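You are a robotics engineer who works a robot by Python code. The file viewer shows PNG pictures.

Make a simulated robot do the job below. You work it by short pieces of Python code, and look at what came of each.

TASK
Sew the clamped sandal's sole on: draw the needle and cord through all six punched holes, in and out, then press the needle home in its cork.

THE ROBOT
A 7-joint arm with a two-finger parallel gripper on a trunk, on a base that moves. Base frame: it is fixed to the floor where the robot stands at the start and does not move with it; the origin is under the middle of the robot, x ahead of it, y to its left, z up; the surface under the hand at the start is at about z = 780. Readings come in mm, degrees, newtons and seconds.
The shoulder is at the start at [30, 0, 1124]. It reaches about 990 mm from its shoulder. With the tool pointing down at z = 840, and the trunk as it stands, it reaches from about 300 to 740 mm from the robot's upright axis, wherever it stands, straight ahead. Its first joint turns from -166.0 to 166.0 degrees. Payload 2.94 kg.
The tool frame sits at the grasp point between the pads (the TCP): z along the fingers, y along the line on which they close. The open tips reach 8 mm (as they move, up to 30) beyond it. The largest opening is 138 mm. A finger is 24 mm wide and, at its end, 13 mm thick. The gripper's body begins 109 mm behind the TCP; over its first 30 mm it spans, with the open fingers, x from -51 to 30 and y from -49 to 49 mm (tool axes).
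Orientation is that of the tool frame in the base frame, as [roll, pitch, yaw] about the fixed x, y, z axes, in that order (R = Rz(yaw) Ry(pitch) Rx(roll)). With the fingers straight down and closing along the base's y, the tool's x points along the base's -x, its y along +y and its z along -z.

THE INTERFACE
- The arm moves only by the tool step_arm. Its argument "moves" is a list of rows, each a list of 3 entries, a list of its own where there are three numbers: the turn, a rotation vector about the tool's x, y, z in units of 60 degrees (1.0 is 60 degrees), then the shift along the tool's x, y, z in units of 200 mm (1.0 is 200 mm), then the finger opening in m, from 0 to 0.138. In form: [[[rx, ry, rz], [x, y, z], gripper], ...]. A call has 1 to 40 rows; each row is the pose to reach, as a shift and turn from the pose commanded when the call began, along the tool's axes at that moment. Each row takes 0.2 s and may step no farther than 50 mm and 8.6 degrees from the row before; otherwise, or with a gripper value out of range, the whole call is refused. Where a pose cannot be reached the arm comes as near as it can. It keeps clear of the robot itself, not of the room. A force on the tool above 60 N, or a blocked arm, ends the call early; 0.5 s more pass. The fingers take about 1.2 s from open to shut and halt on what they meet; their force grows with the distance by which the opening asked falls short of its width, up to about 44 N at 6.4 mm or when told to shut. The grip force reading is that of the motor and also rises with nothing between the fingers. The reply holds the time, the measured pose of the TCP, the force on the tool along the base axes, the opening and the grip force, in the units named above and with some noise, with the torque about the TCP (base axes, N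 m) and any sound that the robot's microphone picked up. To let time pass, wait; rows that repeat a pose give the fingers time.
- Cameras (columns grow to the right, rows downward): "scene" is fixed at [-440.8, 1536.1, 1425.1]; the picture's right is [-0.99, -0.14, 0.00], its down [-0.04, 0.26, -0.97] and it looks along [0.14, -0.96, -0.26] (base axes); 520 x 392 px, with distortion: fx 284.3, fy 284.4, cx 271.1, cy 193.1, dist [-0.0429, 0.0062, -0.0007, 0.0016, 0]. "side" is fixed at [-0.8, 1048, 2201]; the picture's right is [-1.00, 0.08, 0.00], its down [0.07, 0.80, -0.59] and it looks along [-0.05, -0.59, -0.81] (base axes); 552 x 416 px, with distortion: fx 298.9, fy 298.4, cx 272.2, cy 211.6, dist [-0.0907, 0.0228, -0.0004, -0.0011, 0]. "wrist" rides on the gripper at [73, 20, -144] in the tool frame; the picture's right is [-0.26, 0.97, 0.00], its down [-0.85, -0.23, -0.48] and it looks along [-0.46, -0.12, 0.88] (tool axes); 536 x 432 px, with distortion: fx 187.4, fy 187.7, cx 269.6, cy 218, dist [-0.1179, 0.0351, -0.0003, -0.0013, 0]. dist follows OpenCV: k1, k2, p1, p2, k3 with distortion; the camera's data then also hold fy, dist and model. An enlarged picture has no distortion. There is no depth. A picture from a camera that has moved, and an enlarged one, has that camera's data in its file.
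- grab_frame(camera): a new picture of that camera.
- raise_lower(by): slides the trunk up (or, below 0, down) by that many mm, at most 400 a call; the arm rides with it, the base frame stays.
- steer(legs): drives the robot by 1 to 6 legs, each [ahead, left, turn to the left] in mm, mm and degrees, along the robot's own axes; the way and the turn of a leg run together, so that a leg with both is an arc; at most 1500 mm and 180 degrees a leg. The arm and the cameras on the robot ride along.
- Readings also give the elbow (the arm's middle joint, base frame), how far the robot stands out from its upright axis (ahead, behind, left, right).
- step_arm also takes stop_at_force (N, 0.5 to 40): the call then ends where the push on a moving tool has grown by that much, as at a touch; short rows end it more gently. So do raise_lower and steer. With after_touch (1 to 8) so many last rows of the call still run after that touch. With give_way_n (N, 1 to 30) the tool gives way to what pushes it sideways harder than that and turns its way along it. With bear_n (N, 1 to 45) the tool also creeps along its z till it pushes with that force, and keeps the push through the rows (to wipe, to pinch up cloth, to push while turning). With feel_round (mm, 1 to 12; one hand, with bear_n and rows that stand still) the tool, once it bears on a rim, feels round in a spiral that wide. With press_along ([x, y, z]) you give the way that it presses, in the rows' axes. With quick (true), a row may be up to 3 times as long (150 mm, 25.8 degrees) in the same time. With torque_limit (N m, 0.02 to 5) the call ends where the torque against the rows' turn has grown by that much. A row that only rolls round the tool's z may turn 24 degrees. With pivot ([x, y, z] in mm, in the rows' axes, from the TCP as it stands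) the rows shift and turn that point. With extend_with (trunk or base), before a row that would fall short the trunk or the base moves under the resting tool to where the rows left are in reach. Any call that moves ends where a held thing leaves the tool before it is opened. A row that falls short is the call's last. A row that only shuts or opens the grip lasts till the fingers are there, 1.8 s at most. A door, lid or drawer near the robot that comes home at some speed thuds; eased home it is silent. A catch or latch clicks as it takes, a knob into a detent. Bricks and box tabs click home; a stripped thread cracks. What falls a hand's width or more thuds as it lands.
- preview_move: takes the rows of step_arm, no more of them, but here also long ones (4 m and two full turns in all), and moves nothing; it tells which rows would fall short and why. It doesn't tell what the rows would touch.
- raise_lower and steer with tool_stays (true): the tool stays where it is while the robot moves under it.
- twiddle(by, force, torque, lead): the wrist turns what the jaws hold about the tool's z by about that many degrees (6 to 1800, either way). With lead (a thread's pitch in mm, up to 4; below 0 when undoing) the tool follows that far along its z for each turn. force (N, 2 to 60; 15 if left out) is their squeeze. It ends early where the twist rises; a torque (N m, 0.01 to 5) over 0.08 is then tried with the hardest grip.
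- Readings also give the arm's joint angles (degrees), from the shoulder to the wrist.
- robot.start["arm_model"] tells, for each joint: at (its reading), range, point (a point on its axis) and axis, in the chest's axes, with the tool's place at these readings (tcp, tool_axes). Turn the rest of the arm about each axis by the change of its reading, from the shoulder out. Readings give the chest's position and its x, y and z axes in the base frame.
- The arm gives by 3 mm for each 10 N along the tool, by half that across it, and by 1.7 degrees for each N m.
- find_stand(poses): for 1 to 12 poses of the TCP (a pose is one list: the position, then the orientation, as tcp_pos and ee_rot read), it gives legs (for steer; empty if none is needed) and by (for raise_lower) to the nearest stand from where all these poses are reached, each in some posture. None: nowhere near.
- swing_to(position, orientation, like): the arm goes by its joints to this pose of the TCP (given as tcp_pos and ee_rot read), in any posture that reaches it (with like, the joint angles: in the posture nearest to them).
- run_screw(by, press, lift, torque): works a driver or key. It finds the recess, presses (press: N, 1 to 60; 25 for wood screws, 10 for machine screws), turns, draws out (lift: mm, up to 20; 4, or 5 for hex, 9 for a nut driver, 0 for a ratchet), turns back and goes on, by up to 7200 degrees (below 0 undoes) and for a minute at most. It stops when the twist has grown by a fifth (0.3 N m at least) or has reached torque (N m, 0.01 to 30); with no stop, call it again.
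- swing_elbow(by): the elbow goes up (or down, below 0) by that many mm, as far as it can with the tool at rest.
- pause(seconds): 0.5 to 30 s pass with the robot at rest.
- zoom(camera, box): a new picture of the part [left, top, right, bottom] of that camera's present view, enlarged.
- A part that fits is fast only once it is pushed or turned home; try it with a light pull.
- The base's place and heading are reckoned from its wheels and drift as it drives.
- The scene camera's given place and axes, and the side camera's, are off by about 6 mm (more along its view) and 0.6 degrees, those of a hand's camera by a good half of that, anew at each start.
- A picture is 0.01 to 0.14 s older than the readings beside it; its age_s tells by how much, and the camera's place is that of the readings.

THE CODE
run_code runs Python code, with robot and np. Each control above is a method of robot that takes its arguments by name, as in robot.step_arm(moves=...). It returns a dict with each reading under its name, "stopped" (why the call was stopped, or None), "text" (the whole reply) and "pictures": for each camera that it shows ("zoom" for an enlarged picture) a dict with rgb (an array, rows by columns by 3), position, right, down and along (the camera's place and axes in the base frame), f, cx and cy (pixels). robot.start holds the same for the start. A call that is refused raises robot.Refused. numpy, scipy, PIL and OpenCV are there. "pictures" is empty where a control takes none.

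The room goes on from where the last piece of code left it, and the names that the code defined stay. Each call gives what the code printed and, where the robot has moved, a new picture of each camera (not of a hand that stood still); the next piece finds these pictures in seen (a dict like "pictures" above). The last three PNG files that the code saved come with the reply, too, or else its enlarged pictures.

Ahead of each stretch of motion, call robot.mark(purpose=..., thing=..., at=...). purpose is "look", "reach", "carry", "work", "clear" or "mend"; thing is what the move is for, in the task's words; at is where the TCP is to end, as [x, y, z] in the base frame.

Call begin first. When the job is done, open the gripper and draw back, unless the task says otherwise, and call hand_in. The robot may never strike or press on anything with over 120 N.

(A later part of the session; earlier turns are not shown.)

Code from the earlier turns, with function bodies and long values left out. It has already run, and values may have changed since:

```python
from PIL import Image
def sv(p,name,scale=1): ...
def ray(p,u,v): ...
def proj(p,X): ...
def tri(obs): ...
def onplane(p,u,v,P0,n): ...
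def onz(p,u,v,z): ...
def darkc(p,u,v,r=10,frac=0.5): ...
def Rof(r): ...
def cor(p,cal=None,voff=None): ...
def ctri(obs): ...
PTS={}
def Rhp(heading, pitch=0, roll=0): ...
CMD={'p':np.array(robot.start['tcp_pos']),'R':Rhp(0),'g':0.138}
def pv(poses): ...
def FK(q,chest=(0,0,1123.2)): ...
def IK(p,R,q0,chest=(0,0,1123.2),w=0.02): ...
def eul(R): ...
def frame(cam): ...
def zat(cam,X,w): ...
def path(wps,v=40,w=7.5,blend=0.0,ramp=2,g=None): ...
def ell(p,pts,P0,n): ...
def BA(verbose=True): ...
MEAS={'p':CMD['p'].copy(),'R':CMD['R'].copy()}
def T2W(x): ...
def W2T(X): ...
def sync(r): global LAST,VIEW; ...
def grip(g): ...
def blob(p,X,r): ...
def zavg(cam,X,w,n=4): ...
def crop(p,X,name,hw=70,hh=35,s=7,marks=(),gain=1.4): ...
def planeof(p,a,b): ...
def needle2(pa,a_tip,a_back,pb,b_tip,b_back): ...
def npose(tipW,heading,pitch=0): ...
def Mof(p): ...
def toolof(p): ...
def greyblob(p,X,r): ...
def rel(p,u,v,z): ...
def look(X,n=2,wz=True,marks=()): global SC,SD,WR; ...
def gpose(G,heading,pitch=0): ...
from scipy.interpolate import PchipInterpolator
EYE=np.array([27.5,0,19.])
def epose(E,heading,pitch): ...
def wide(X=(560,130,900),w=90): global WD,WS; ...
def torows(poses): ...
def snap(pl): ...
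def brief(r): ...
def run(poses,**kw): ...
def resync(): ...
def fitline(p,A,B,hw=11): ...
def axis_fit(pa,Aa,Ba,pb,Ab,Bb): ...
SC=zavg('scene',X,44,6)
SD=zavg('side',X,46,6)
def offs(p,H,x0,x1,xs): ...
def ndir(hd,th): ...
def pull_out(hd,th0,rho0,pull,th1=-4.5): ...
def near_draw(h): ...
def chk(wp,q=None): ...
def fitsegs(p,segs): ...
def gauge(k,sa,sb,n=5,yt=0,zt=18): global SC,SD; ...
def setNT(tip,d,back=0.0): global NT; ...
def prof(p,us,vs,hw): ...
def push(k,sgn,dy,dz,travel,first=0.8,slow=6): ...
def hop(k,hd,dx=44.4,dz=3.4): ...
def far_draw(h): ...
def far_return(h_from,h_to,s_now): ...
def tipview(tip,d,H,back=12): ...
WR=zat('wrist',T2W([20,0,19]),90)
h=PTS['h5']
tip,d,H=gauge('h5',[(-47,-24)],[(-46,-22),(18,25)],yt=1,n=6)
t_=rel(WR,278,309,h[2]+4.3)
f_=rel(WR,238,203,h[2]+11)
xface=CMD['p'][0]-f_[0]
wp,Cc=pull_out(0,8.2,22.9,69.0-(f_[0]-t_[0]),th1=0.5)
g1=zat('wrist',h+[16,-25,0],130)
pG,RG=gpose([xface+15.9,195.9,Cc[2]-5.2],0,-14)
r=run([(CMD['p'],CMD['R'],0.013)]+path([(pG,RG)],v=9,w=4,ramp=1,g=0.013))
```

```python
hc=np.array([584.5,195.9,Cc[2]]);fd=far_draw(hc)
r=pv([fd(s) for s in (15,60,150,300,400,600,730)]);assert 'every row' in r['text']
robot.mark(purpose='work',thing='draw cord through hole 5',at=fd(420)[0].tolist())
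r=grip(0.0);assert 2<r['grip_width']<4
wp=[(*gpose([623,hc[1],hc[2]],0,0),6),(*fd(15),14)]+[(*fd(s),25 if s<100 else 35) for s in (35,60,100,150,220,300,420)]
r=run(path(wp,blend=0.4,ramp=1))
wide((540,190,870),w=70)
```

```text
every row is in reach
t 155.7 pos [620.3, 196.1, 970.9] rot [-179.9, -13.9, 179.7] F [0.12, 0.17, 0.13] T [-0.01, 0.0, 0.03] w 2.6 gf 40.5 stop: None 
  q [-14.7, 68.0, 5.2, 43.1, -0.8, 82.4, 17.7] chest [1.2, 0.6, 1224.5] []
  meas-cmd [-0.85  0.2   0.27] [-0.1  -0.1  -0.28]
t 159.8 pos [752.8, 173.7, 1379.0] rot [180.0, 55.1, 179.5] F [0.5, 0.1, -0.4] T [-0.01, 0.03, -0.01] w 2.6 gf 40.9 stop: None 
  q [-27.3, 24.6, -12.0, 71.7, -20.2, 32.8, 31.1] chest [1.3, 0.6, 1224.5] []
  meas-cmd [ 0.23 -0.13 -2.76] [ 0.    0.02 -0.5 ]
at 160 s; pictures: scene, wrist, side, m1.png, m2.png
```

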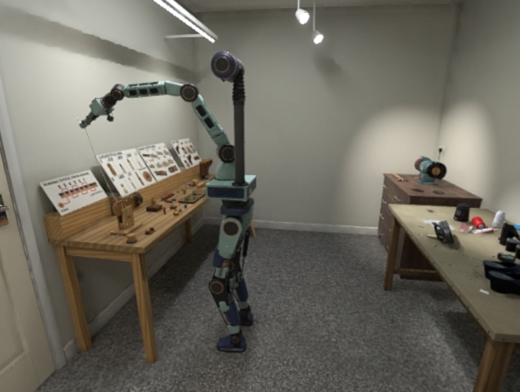

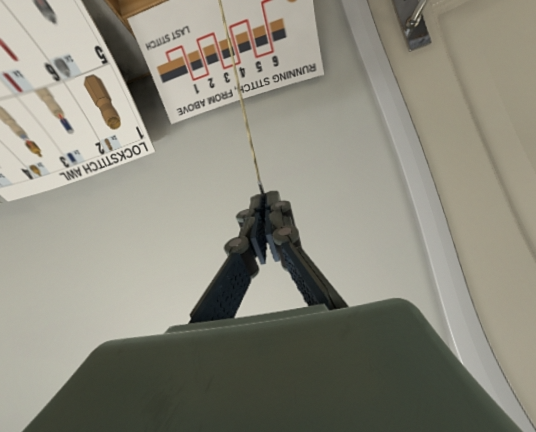

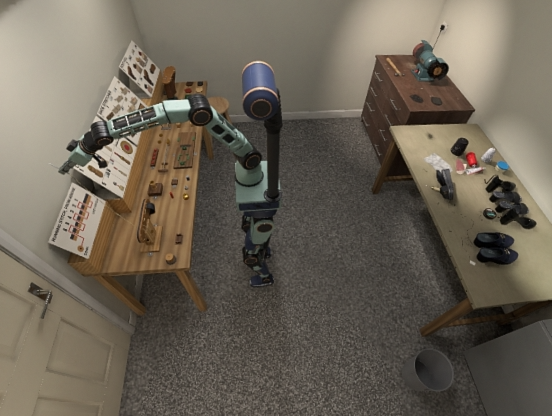

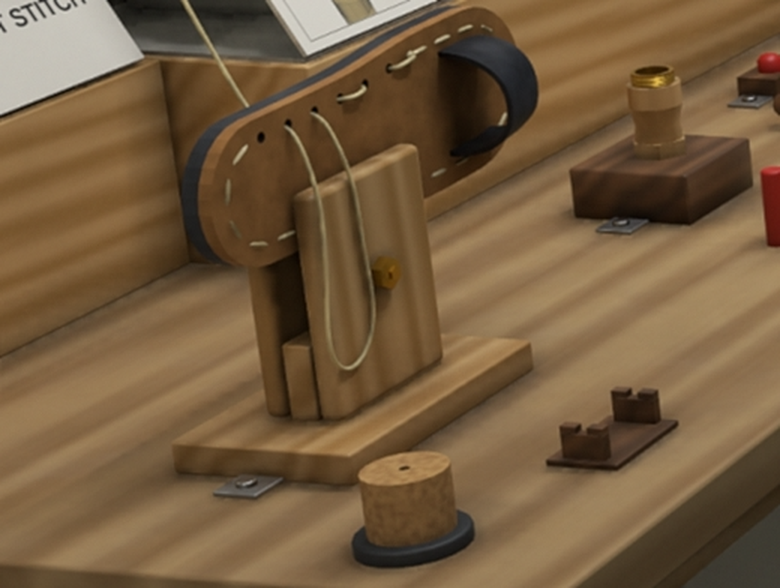

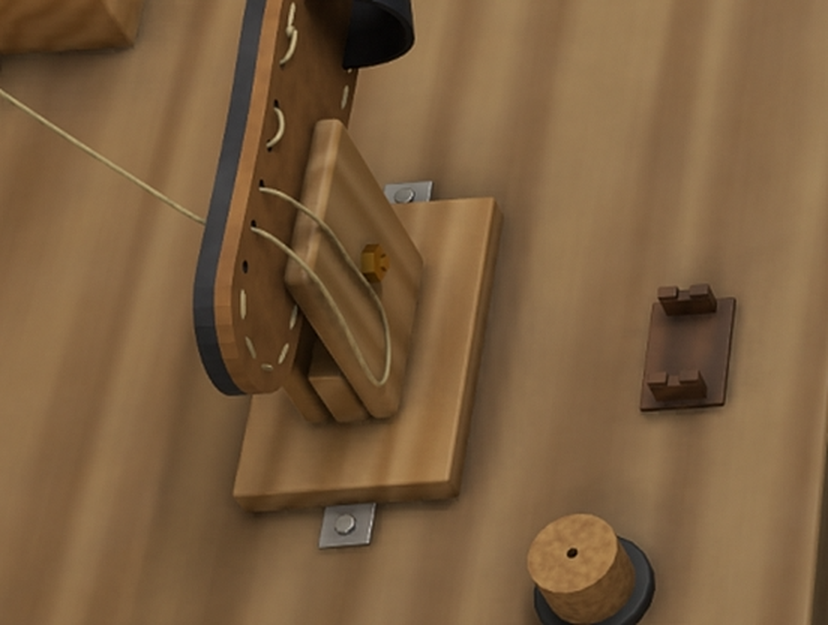

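```python
robot.mark(purpose='work',thing='draw stitch 5 tight',at=fd(705)[0].tolist())
r=run(path([fd(s) for s in (500,590,672)],v=35,ramp=1))
assert np.linalg.norm(r['ft_force'])<3
r=run(path([fd(s) for s in (700,725)],v=4.5,ramp=0),stop_at_force=5.5)
print('s',np.linalg.norm(T2W(EYE)-h-[16,0,0]))
wide(h+[0,-30,0],w=46)
```

```text
t 162.1 pos [729.3, 143.9, 1641.6] rot [179.2, 83.3, 179.1] F [0.5, -0.1, 0.9] T [0.01, 0.02, 0.04] w 2.6 gf 40.6 stop: None 
  q [-33.4, 14.3, -20.3, 64.0, -33.5, 24.4, 37.9] chest [1.2, 0.5, 1224.5] []
  meas-cmd [ 1.41 -0.91 -0.03] [ 0.09 -0.24 -0.11]
t 164.6 pos [722.2, 139.0, 1671.8] rot [-177.3, 86.4, -177.6] F [-1.3, 0.6, -4.2] T [0.05, 0.11, 0.02] w 2.6 gf 40.4 stop: stopped in row 10: the force on the tool changed by as much as was asked; the commanded pose now lies on the row's line, as far along as the tool got 
  q [-33.7, 13.7, -20.9, 62.2, -34.9, 23.8, 38.2] chest [1.6, 0.8, 1224.5] []
  meas-cmd [-0.84 -1.56 -0.38] [-0.17 -0.16 -0.29]
s 702.2735769103705
at 165 s; pictures: scene, wrist, side, m1.png, m2.png
```

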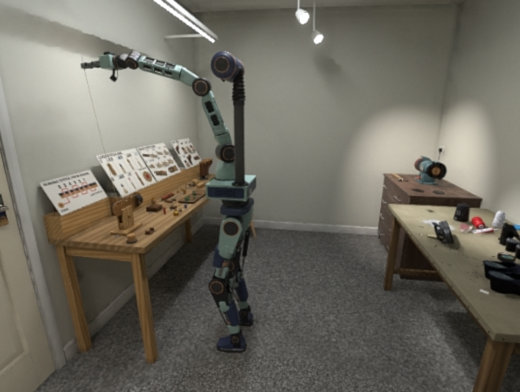

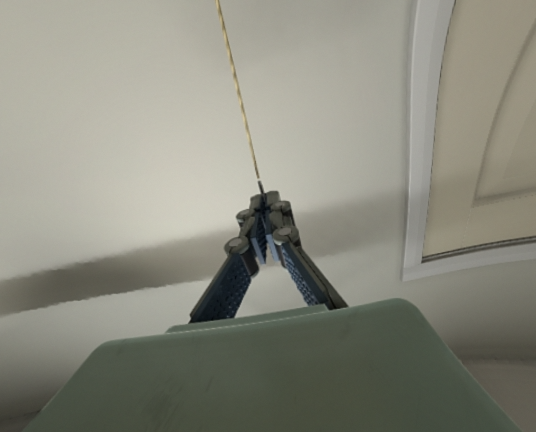

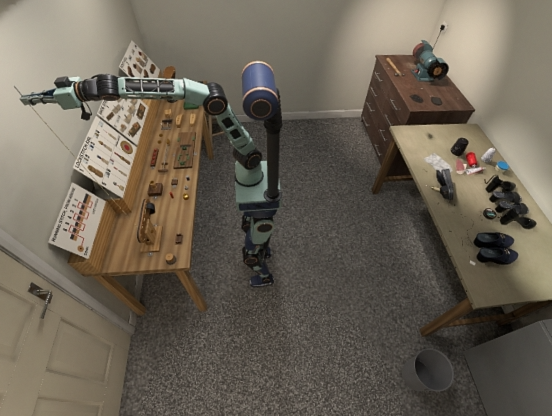

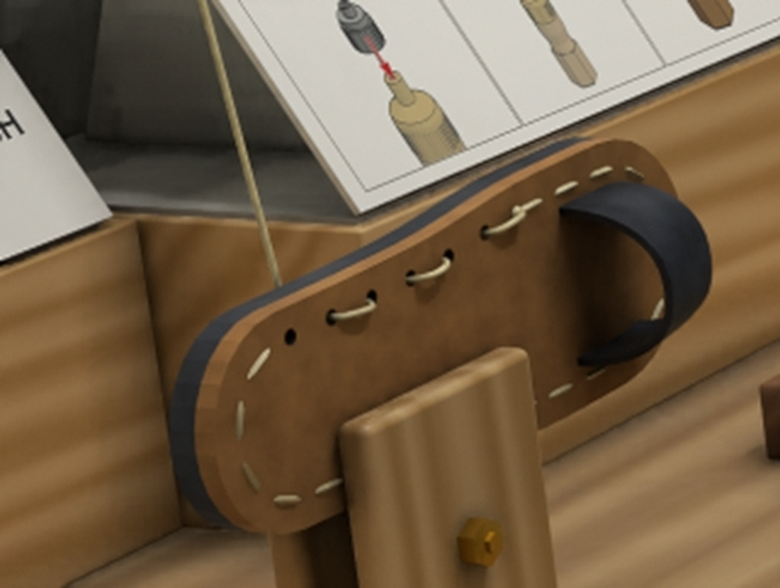

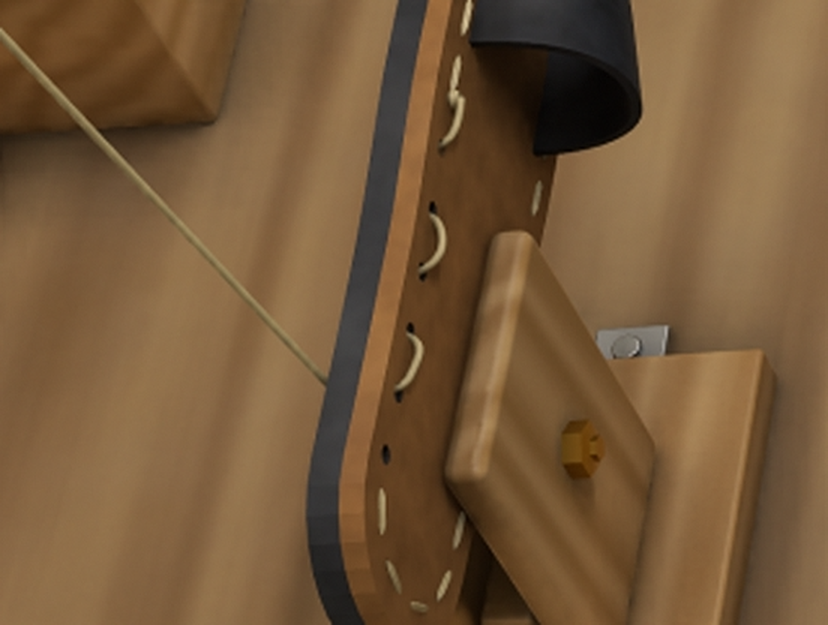

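```python
resync();h=PTS['h6'];wp=far_return(PTS['h5'],h,703)
wp[-1]=epose(h+[16+95,-0.5,-1],180,0)
rows=path(wp,v=45,w=8.2,blend=1.5,ramp=2);print(len(rows))
r=pv([(p,R) for p,R,g in rows]);assert 'every row' in r['text']
robot.mark(purpose='carry',thing='needle to hole 6',at=wp[-1][0].tolist())
r=run(rows);resync()
tip,d,H=gauge('h6',[(-44,-24),(22,26)],[(-46,-22)],yt=-1.5,zt=17,n=6)
tipview(tip,d,H);sv(zat('side',np.array([650,190,900.]),80),'m3.png',1.3)
```

```text
31
every row is in reach
t 171.4 pos [674.7, 218.9, 975.5] rot [-179.8, -0.5, 0.0] F [0.7, 0.3, -0.2] T [-0.05, 0.0, 0.01] w 2.6 gf 40.9 stop: None 
  q [-7.9, 67.4, 28.8, 46.9, -28.2, 70.3, -150.2] chest [1.3, 0.8, 1224.5] []
  meas-cmd [7.18 2.6  0.54] [ 0.2 -0.5  0. ]
 fit n 38 / 49 width 7.4 mad 0.03
 fit n 58 / 58 width 7.0 mad 0.03
hole [583.88 217.24 957.19] (model [584.02 216.8  956.96] ) tip [621.35 220.94 957.22] heading -179.22 pitch -2.3 tip in tool [-53.51  -1.98  17.82] eye [27.82 -3.09 15.27]
marks [312.85 200.64] [345.4  209.65]
at 172 s; pictures: scene, wrist, side, m1.png, m2.png, m3.png
```

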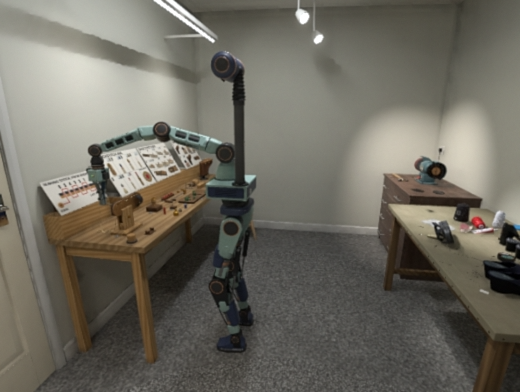

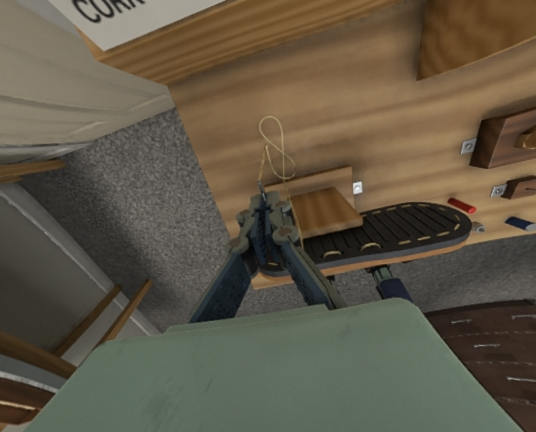

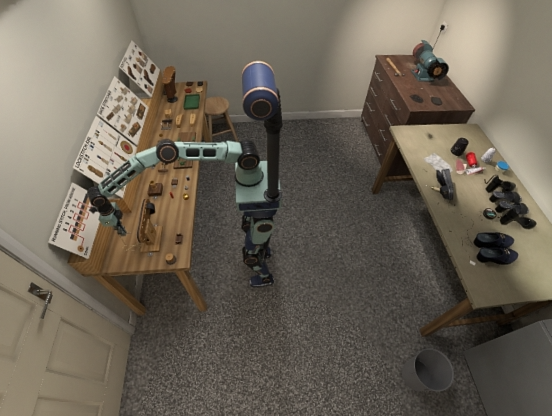

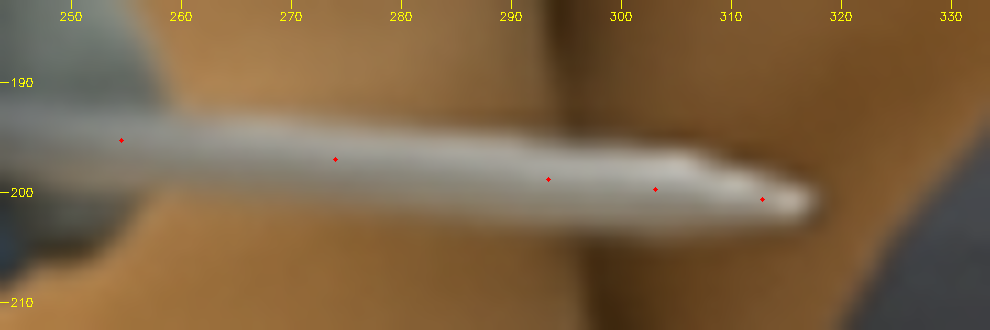

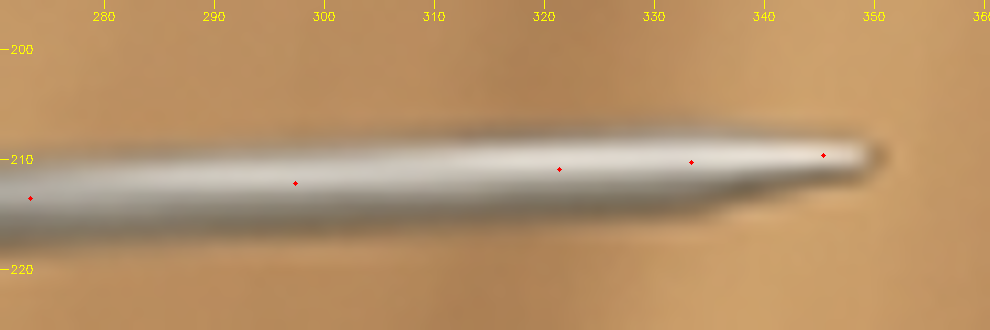

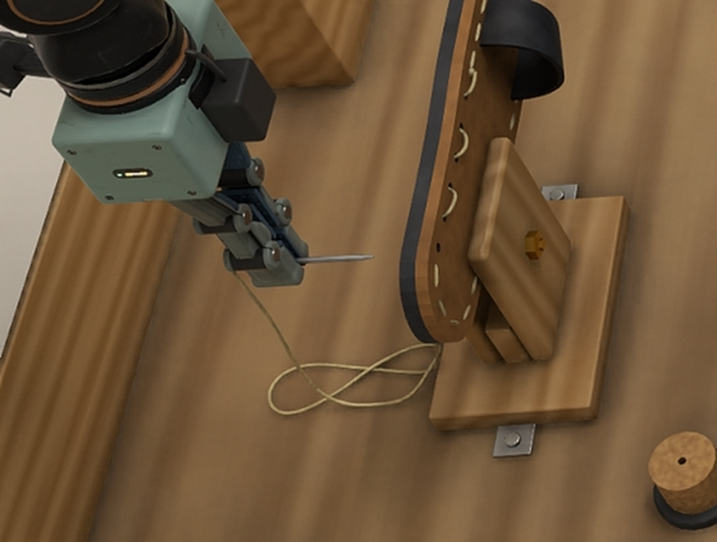

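```python
tip=ctri([(SC,317.5,201.0),(SD,350.5,209.8)])[0];print(tip)
d=d*[1,0.5,1];d/=np.linalg.norm(d)
setNT(tip,d);pA,RA=npose(H+[16.2+6.5,0,0.2],180)
robot.mark(purpose='carry',thing='needle to hole 6',at=pA.tolist())
r=run(path([(pA,RA)],v=6,ramp=1))
tip,d,H=gauge('h6',[(-38,-24),(22,26)],[(-46,-22)],yt=-1.5,zt=17,n=6)
mk=[H+[x,0,0] for x in (0,16,25,35,45,55,95,102)]
crop(SC,H+[70,0,0],'m1.png',hw=75,hh=20,s=7,marks=mk);crop(SD,H+[30,0,0],'m2.png',hw=85,hh=20,s=6,marks=mk)
```

```text
[619.03 221.02 957.19]
t 172.9 pos [661.8, 214.2, 974.1] rot [179.9, 1.7, -0.6] F [0.5, -0.3, 0.3] T [-0.01, 0.03, -0.01] w 2.6 gf 40.4 stop: None 
  q [-7.3, 67.0, 28.9, 48.3, -27.5, 71.6, -149.8] chest [1.2, 0.6, 1224.5] []
  meas-cmd [-1.12 -0.59  0.63] [-0.09 -0.1  -0.2 ]
 fit n 27 / 36 width 8.1 mad 0.08
 fit n 57 / 57 width 7.0 mad 0.04
hole [583.62 217.12 957.3 ] (model [584.02 216.8  956.96] ) tip [607.82 215.85 956.38] heading -179.54 pitch 0.04 tip in tool [-53.44  -1.11  19.31] eye [27.77 -2.62 16.95]
at 173 s; pictures: scene, wrist, side, m1.png, m2.png
```

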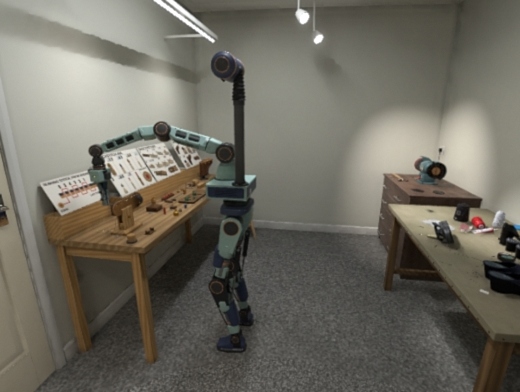

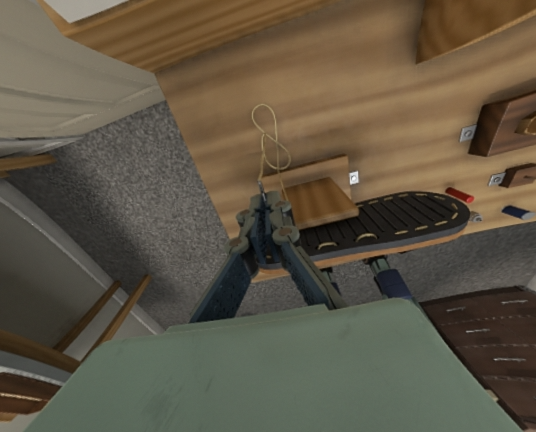

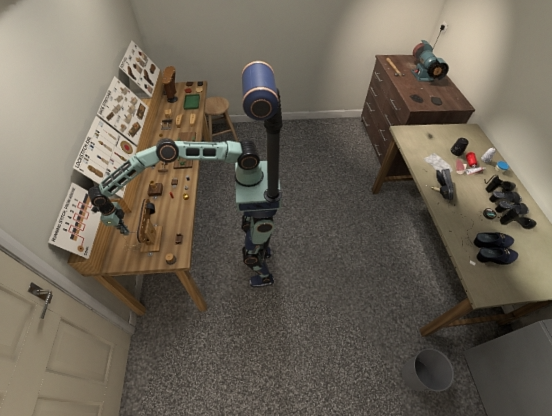

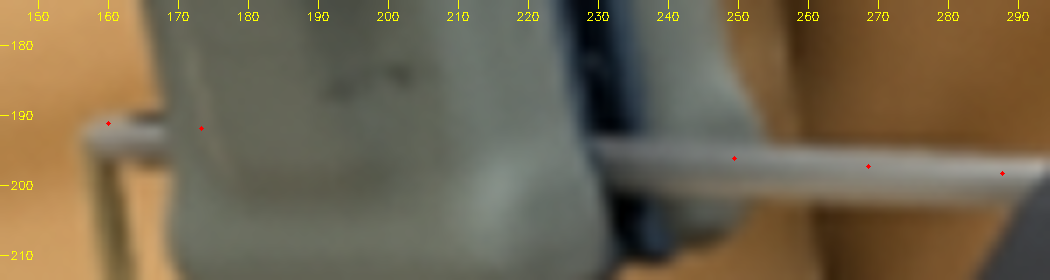

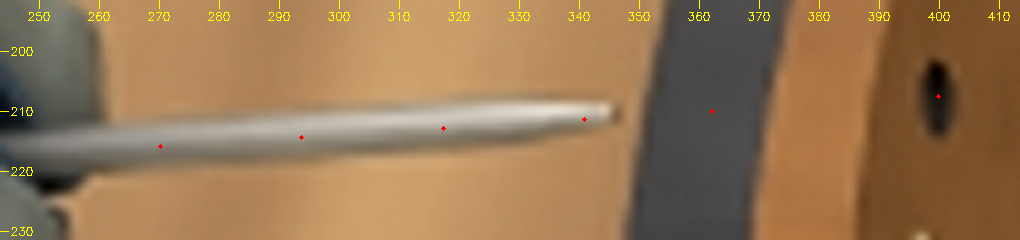

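```python
r=push(6,-1,1.05,0.95,47.7,first=2.5,slow=10)
look(h+[5,0,0],n=3,marks=[H,H+[-24.6,0,0]])
```

```text
t 175.7 pos [615.7, 214.9, 976.4] rot [179.9, 1.4, -0.6] F [1.2, 1.2, 0.7] T [0.02, 0.01, -0.02] w 2.6 gf 40.4 stop: None 
  q [-4.7, 58.5, 29.2, 66.5, -27.3, 62.9, -144.6] chest [1.0, 0.6, 1224.5] []
  meas-cmd [ 0.48 -0.94  2.28] [-0.1 -0.4 -0.2]
picture pose [615.58 214.9  975.23]
at 176 s; pictures: scene, wrist, side, m1.png, m2.png, m3.png
```

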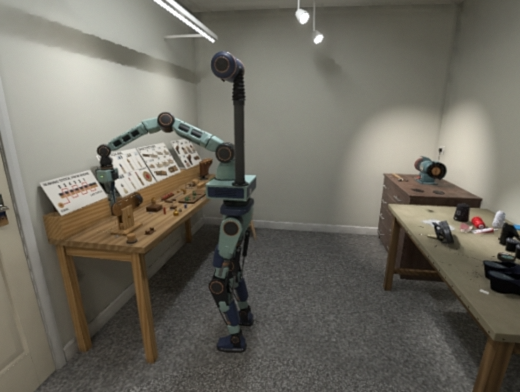

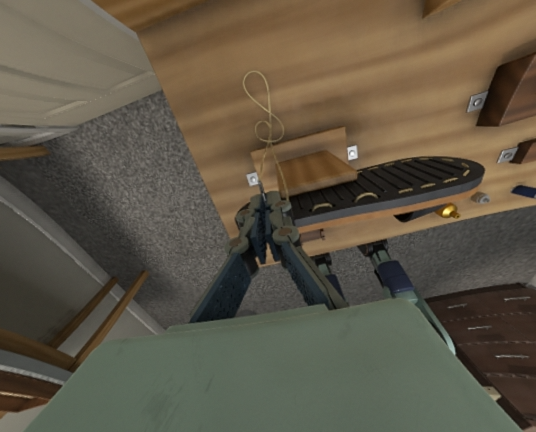

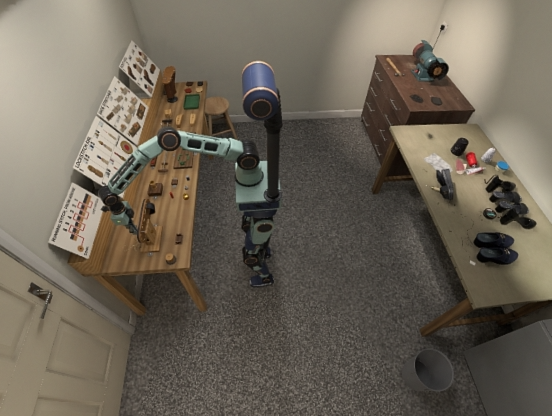

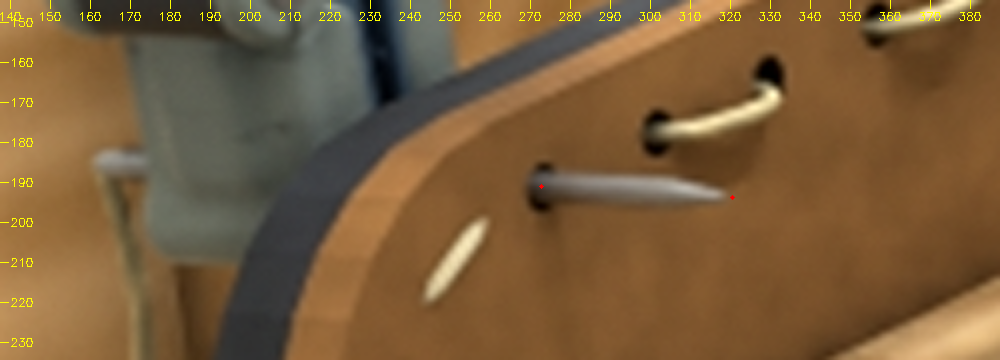

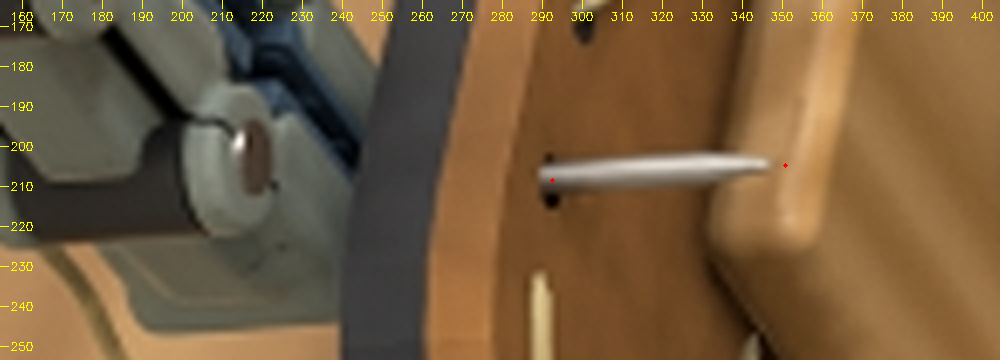

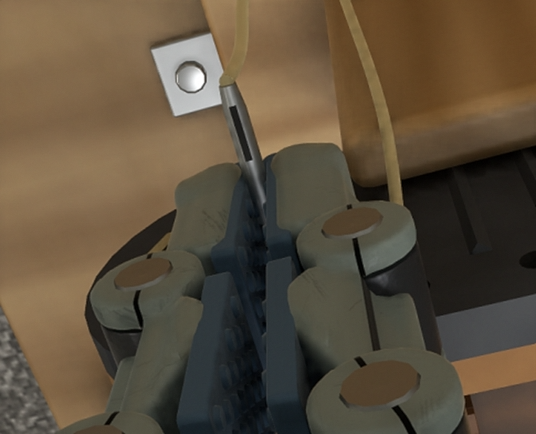

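```python
r=hop(6,180,dx=45.7,dz=3.8)
look(h+[15,0,0],n=3,marks=[H,H+[57.8,0,0]])
def last_draw(h):
    S=[15,60,150,300,480,700]
    dx=PchipInterpolator(S,[-15,-52,-110,-195,-290,-405]);dy=PchipInterpolator(S,[0,10,55,145,260,400])
    pt=PchipInterpolator(S,[0,3,8,14,20,28]);hd=PchipInterpolator(S,[180,175,165,152,142,135])
    def f(s):
        x,y=float(dx(s)),float(dy(s));return epose(h+[x,y,np.sqrt(max(0,s*s-x*x-y*y))],float(hd(s)),float(pt(s)))
    return f
ld=last_draw(h);dr=[ld(s) for s in (15,150,300,480,680)];q=chk(dr)
ck=PTS['cork']
for hd_ in (150,165,180):
    ret=[epose([400,380,1230],(135+hd_)/2,-20),epose([475,290,1080],hd_,-60),epose(ck+[0,0,100],hd_,-76),epose(ck+[0,0,45],hd_,-76)]
    print(hd_);chk(ret,q);pv(dr+ret)
```

```text
t 179.1 pos [568.2, 215.3, 977.3] rot [-180.0, 0.0, -0.2] F [0.5, -0.1, 0.2] T [-0.01, 0.0, 0.0] w 12.8 gf 0.1 stop: None 
  q [-3.1, 50.7, 29.6, 82.1, -27.9, 54.4, -139.9] chest [1.2, 0.6, 1224.5] []
  meas-cmd [-1.32 -0.54 -0.62] [ 0.  -0.  -0.2]
picture pose [567.67 214.45 978.61]
[541.52 216.8  975.96] [  -8.34   45.8    21.39   88.91  -20.21   49.15 -142.85] 0.0
[ 450.27  278.17 1065.48] [ -18.82   33.55   16.03   92.64   -3.3    60.32 -130.53] 0.0
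[ 369.52  372.17 1157.97] [ -32.94   26.39   10.59   87.9     9.01   71.03 -112.67] 0.0
[ 278.78  488.71 1264.75] [-49.19  25.58   6.21  72.44  17.5   81.52 -89.74] 0.01
[ 178.21  615.16 1382.28] [-65.4   39.88   1.56  31.31  24.51  97.62 -63.18] 0.03
150
[ 374.34  399.69 1238.45] [-69.51  25.04 -14.52  78.25 -14.12  79.1  -83.39] 0.01
[ 448.84  305.1  1065.68] [-86.55  44.07 -29.8  107.77 -54.04  51.98 -44.57] 0.02
[451.02 305.52 897.83] [-87.77  78.6  -26.87  91.73 -55.79  57.69 -23.76] 0.01
[451.02 305.52 842.83] [-85.17  86.   -23.92  84.39 -56.16  59.61 -21.6 ] 0.0
every row is in reach
165
[ 371.99  396.17 1238.45] [-68.73  22.13 -12.6   82.36 -15.77  75.5  -89.02] 0.01
[ 445.82  297.82 1065.68] [-78.34  35.   -18.5  121.88 -81.96  48.54 -29.77] 0.03
[448.51 299.47 897.83] [-82.8   73.11 -17.66 106.7  -86.56  59.19  -2.  ] 0.01
[448.51 299.47 842.83] [-81.56  81.44 -16.09  99.54 -85.77  60.09  -0.57] 0.0
every row is in reach
180
[ 370.12  392.38 1238.45] [-67.68  19.34 -10.85  86.24 -16.97  71.95 -95.06] 0.01
[ 444.8   290.   1065.68] [ -59.69   28.4    -1.41  133.99 -110.78   51.54  -18.79] 0.03
[447.66 292.98 897.83] [ -68.45   70.41   -5.54  118.78 -116.52   75.11   10.78] 0.01
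[447.66 292.98 842.83] [ -69.54   79.49   -6.27  111.41 -115.44   74.67   12.79] 0.0
every row is in reach
at 179 s; pictures: scene, wrist, side, m1.png, m2.png, m3.png
```

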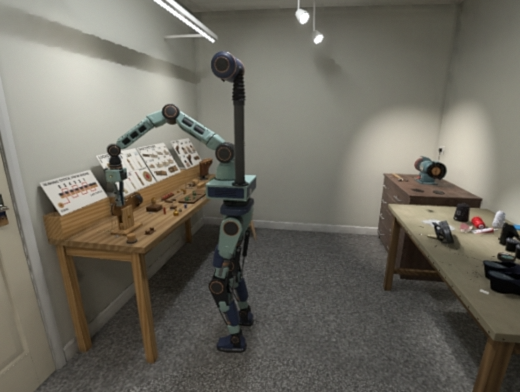

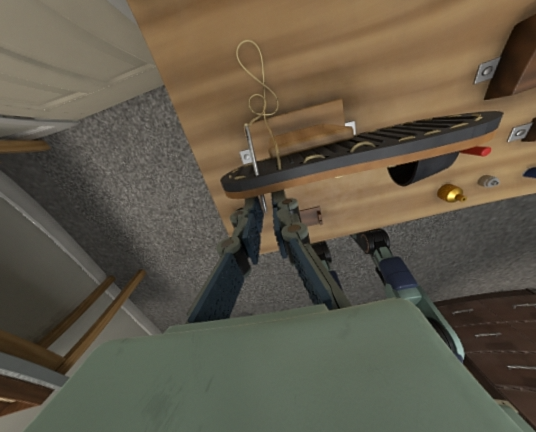

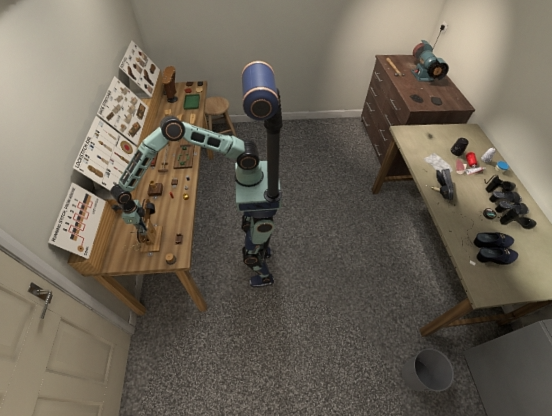

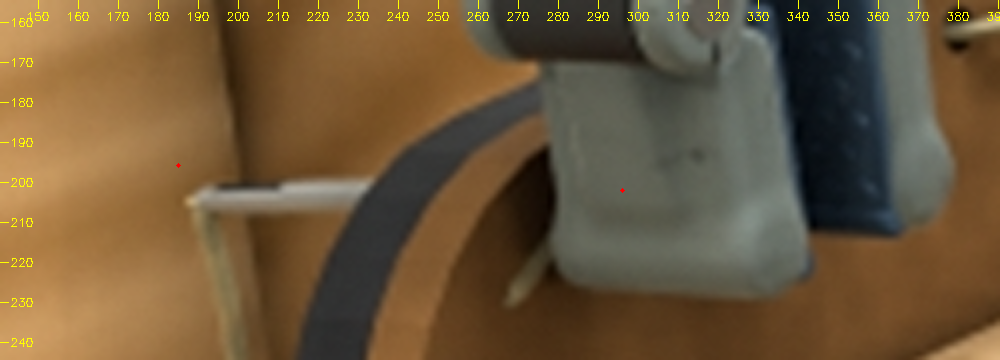

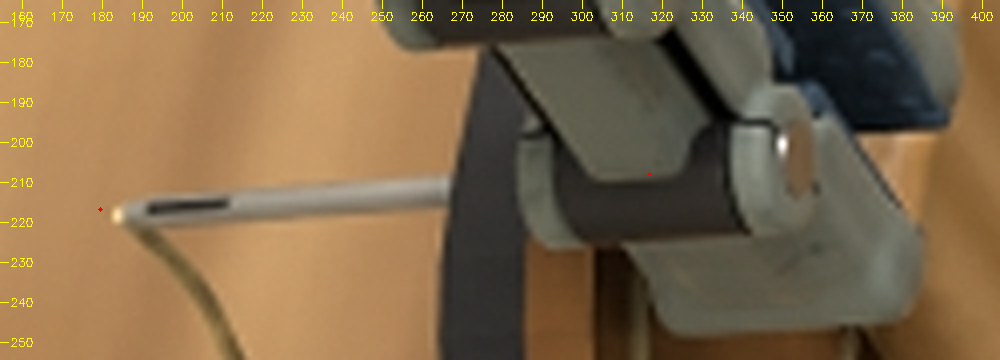

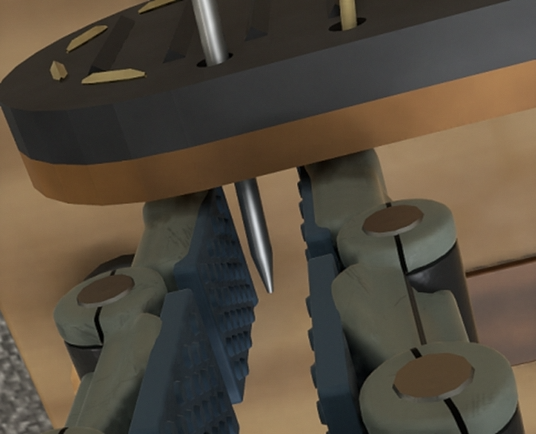

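```python
t_=rel(WR,270,293,h[2]+3.5);f_=rel(WR,234,182,h[2]+11);n_=rel(WR,245,182,h[2]+1.5);print('tip',t_,'mid',n_,'face',f_,'protrusion',f_[0]-t_[0])
xface=CMD['p'][0]+f_[0]
dy=-((t_[1]+n_[1])/2+1.1)*0.8;print(dy)
robot.mark(purpose='work',thing='draw needle through hole 6',at=[519,217,970])
p1=CMD['p']+[0,dy,0]
r=run([(p1,CMD['R'],0.013),(p1,CMD['R'],0.0)]);assert 2<r['grip_width']<4
wp,Cc=pull_out(180,6.0,22.9,69.2-(f_[0]-t_[0]));print(Cc)
r=run(path(wp,v=8,ramp=1),stop_at_force=10)
look(h+[-25,0,0],n=2,marks=[H],wz=False);sv(zat('wrist',h,70),'m3.png')
```

```text
tip [-6.53 -3.31 18.16] mid [12.78 -2.18 20.17] face [16.72 -2.37 10.67] protrusion 23.246023108231782
1.3177043627988265
t 180.0 pos [570.4, 216.9, 978.8] rot [-180.0, 0.0, -0.2] F [-0.4, -0.4, 0.4] T [-0.03, 0.0, 0.0] w 2.8 gf 40.3 stop: None 
  q [-3.3, 50.8, 29.6, 81.8, -27.9, 54.6, -139.8] chest [1.2, 0.6, 1224.5] []
  meas-cmd [ 0.88 -0.26  0.88] [ 0.  -0.  -0.2]
[592.3  217.16 956.53]
t 182.5 pos [520.2, 218.2, 969.8] rot [-180.0, -10.6, -0.1] F [0.2, -0.2, 0.0] T [-0.03, -0.01, -0.05] w 2.8 gf 40.8 stop: None 
  q [-8.1, 39.7, 23.6, 104.1, -36.1, 34.1, -125.0] chest [1.0, 0.8, 1224.5] []
  meas-cmd [ 0.    1.04 -0.  ] [-0.  -0.1 -0.1]
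at 183 s; pictures: scene, wrist, side, m1.png, m2.png, m3.png
```

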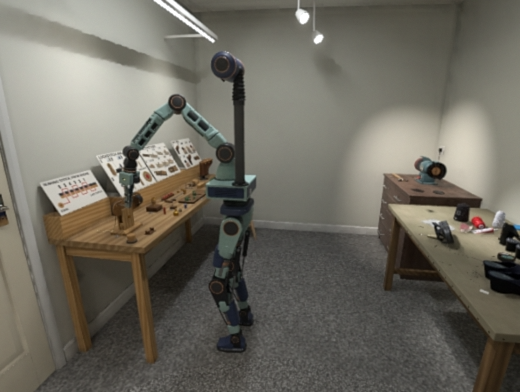

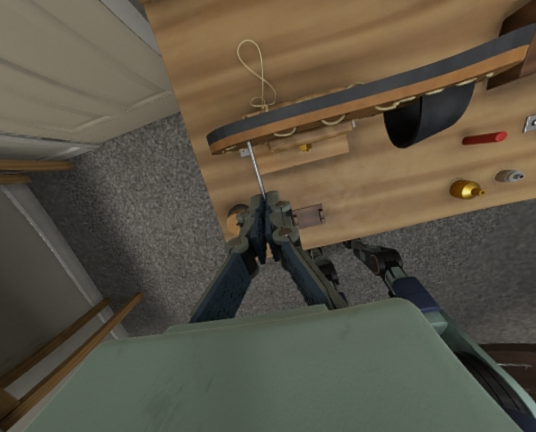

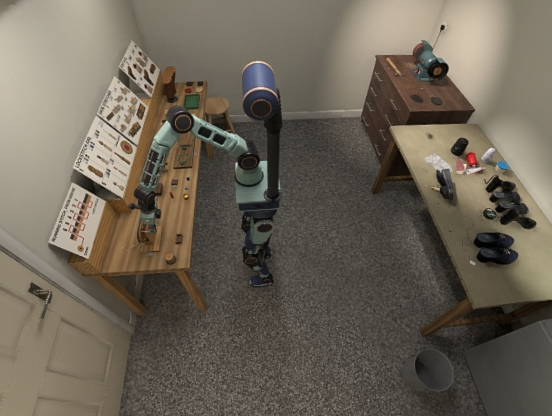

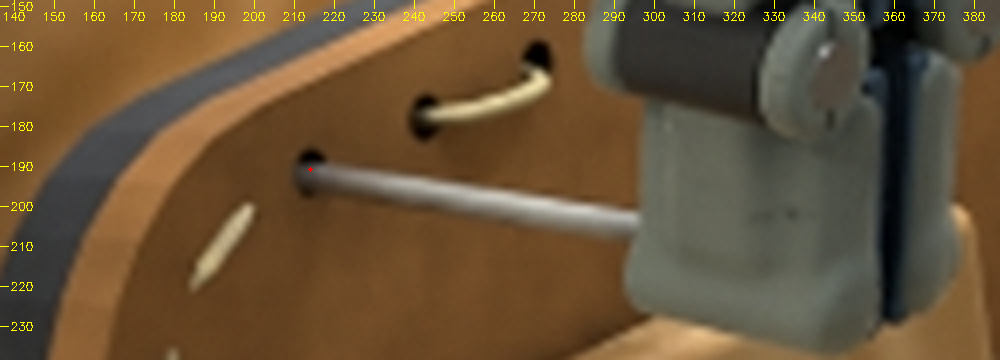

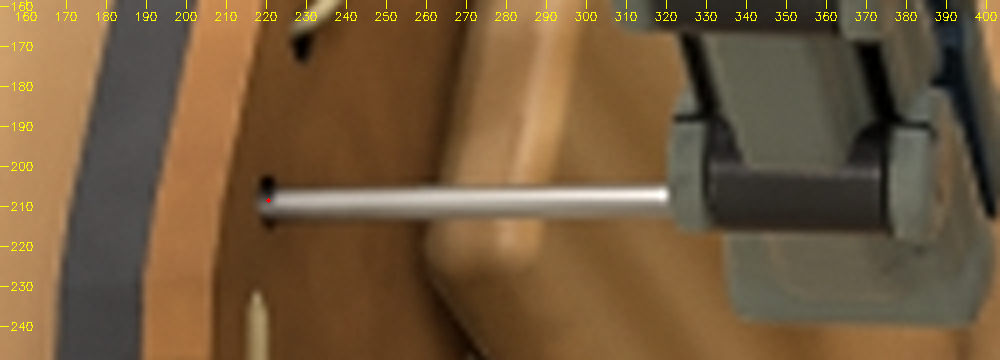

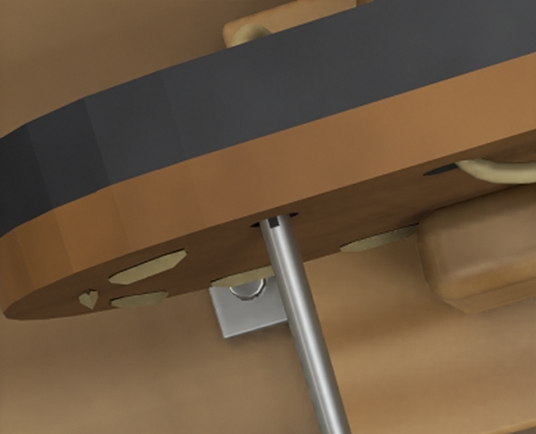

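```python
pG,RG=gpose([570.8,217.0,Cc[2]-5.3],180,0)
robot.mark(purpose='reach',thing='needle near its eye',at=pG.tolist())
r=run([(CMD['p'],CMD['R'],0.013)]+path([(pG,RG)],v=9,w=4,ramp=1,g=0.013))
look(h+[-25,0,-5],n=4,marks=[H])
```

```text
t 185.2 pos [569.5, 216.3, 971.3] rot [179.9, -0.2, 0.0] F [0.1, 0.5, -0.1] T [0.01, -0.02, 0.0] w 12.7 gf 0.2 stop: None 
  q [-3.3, 51.6, 29.5, 81.9, -28.7, 53.9, -139.5] chest [1.2, 0.4, 1224.5] []
  meas-cmd [-1.3  -0.7   1.07] [-0.1 -0.2 -0. ]
picture pose [568.18 213.72 971.5 ]
at 185 s; pictures: scene, wrist, side, m1.png, m2.png, m3.png
```

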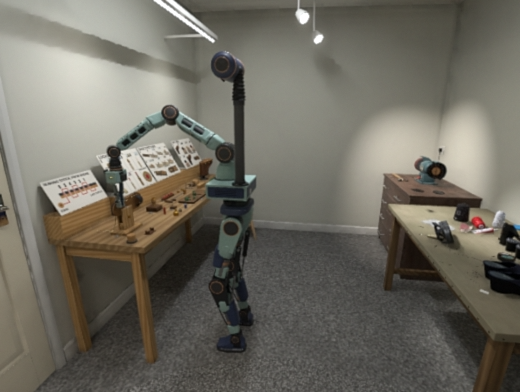

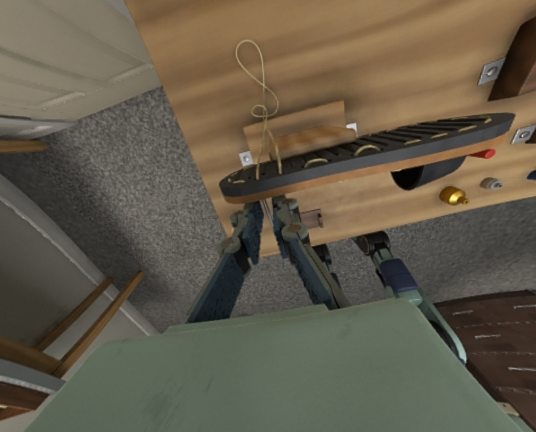

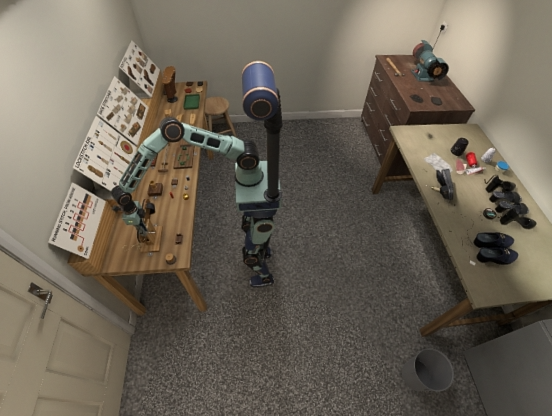

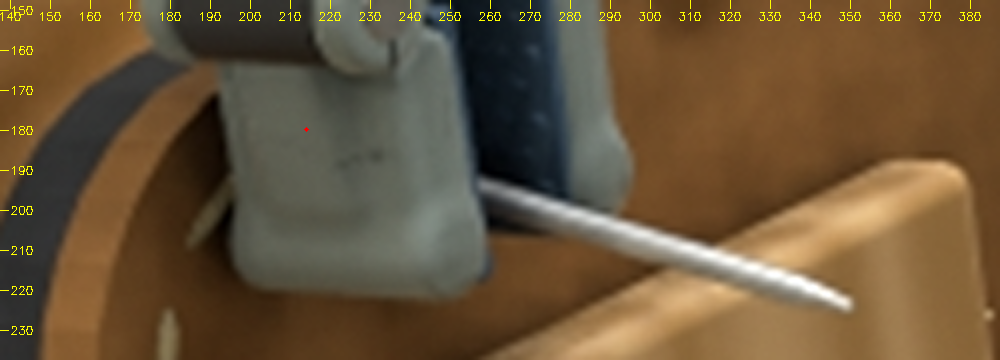

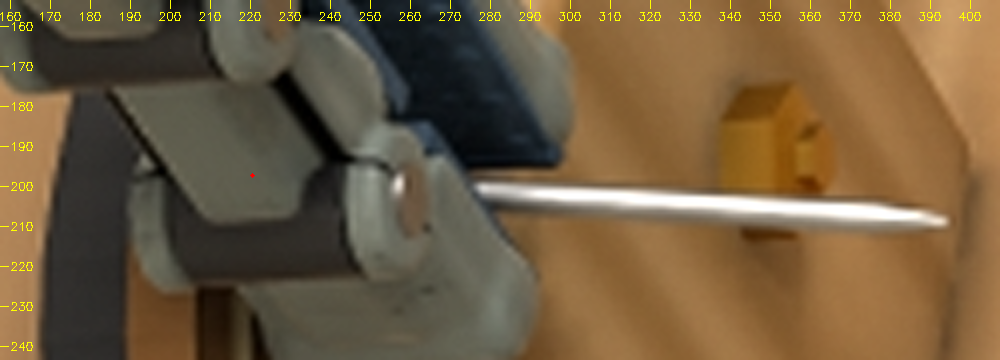

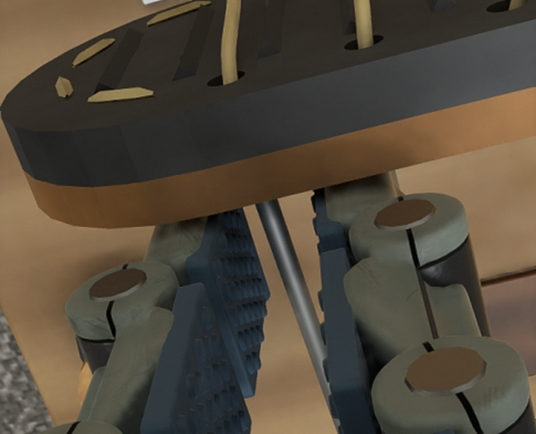

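```python
tip,d=needle2(SC,(350.5,224),(260,194.5),SD,(394.5,209),(280,201.3))
dt=MEAS['R'].T@d;dt[1]=0;dt/=np.linalg.norm(dt);tt=W2T(tip)*[1,0,1];EYE=tt-81.3*dt;print(dt,tt,EYE)
hc=np.array([584.9,217.0,Cc[2]]);ld=last_draw(hc)
print(CMD['p']+CMD['R']@EYE,ld(15)[0]-CMD['p'])
robot.mark(purpose='work',thing='draw cord through hole 6',at=ld(380)[0].tolist())
r=grip(0.0);assert 2<r['grip_width']<4
wp=[(CMD['p']+[-14,0,-1.2],CMD['R'],7)]+[(*ld(s),22 if s<100 else 36) for s in (20,35,60,100,150,220,300,380)]
r=run(path(wp,blend=0.4,ramp=1,w=8))
wide((600,200,880),w=70)
```

```text
tip [516.29 216.86 939.14] res [0.12 0.12] heading -179.5228896994079 pitch -15.433793586729283 back pt [560.97 217.03 951.29]
  in tool: tip [-53.32  -0.61  31.98] back [-8.6  -0.76 19.98]
[-0.96  0.    0.26] [-53.32  -0.    31.98] [25.12 -0.   10.61]
[595.92 217.   959.61] [-26.02   0.    -3.09]
t 185.9 pos [569.5, 216.8, 971.3] rot [179.9, -0.2, 0.0] F [0.15, -0.08, -0.03] T [0.04, -0.02, 0.0] w 2.7 gf 40.6 stop: None 
  q [-3.3, 51.6, 29.6, 81.9, -28.7, 53.9, -139.5] chest [1.2, 0.7, 1224.5] []
  meas-cmd [-1.3  -0.2   1.07] [-0.1 -0.2 -0. ]
t 189.4 pos [328.0, 423.3, 1198.1] rot [179.8, 16.5, -33.0] F [-0.5, -0.6, -0.2] T [0.02, -0.03, 0.0] w 2.7 gf 40.6 stop: None 
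  q [-19.3, 29.8, 39.5, 83.1, -2.0, 73.9, -91.6] chest [1.3, 0.7, 1224.5] []
  meas-cmd [-1.55 -0.78  1.46] [-0.28 -0.08  0.1 ]
at 189 s; pictures: scene, wrist, side, m1.png, m2.png
```

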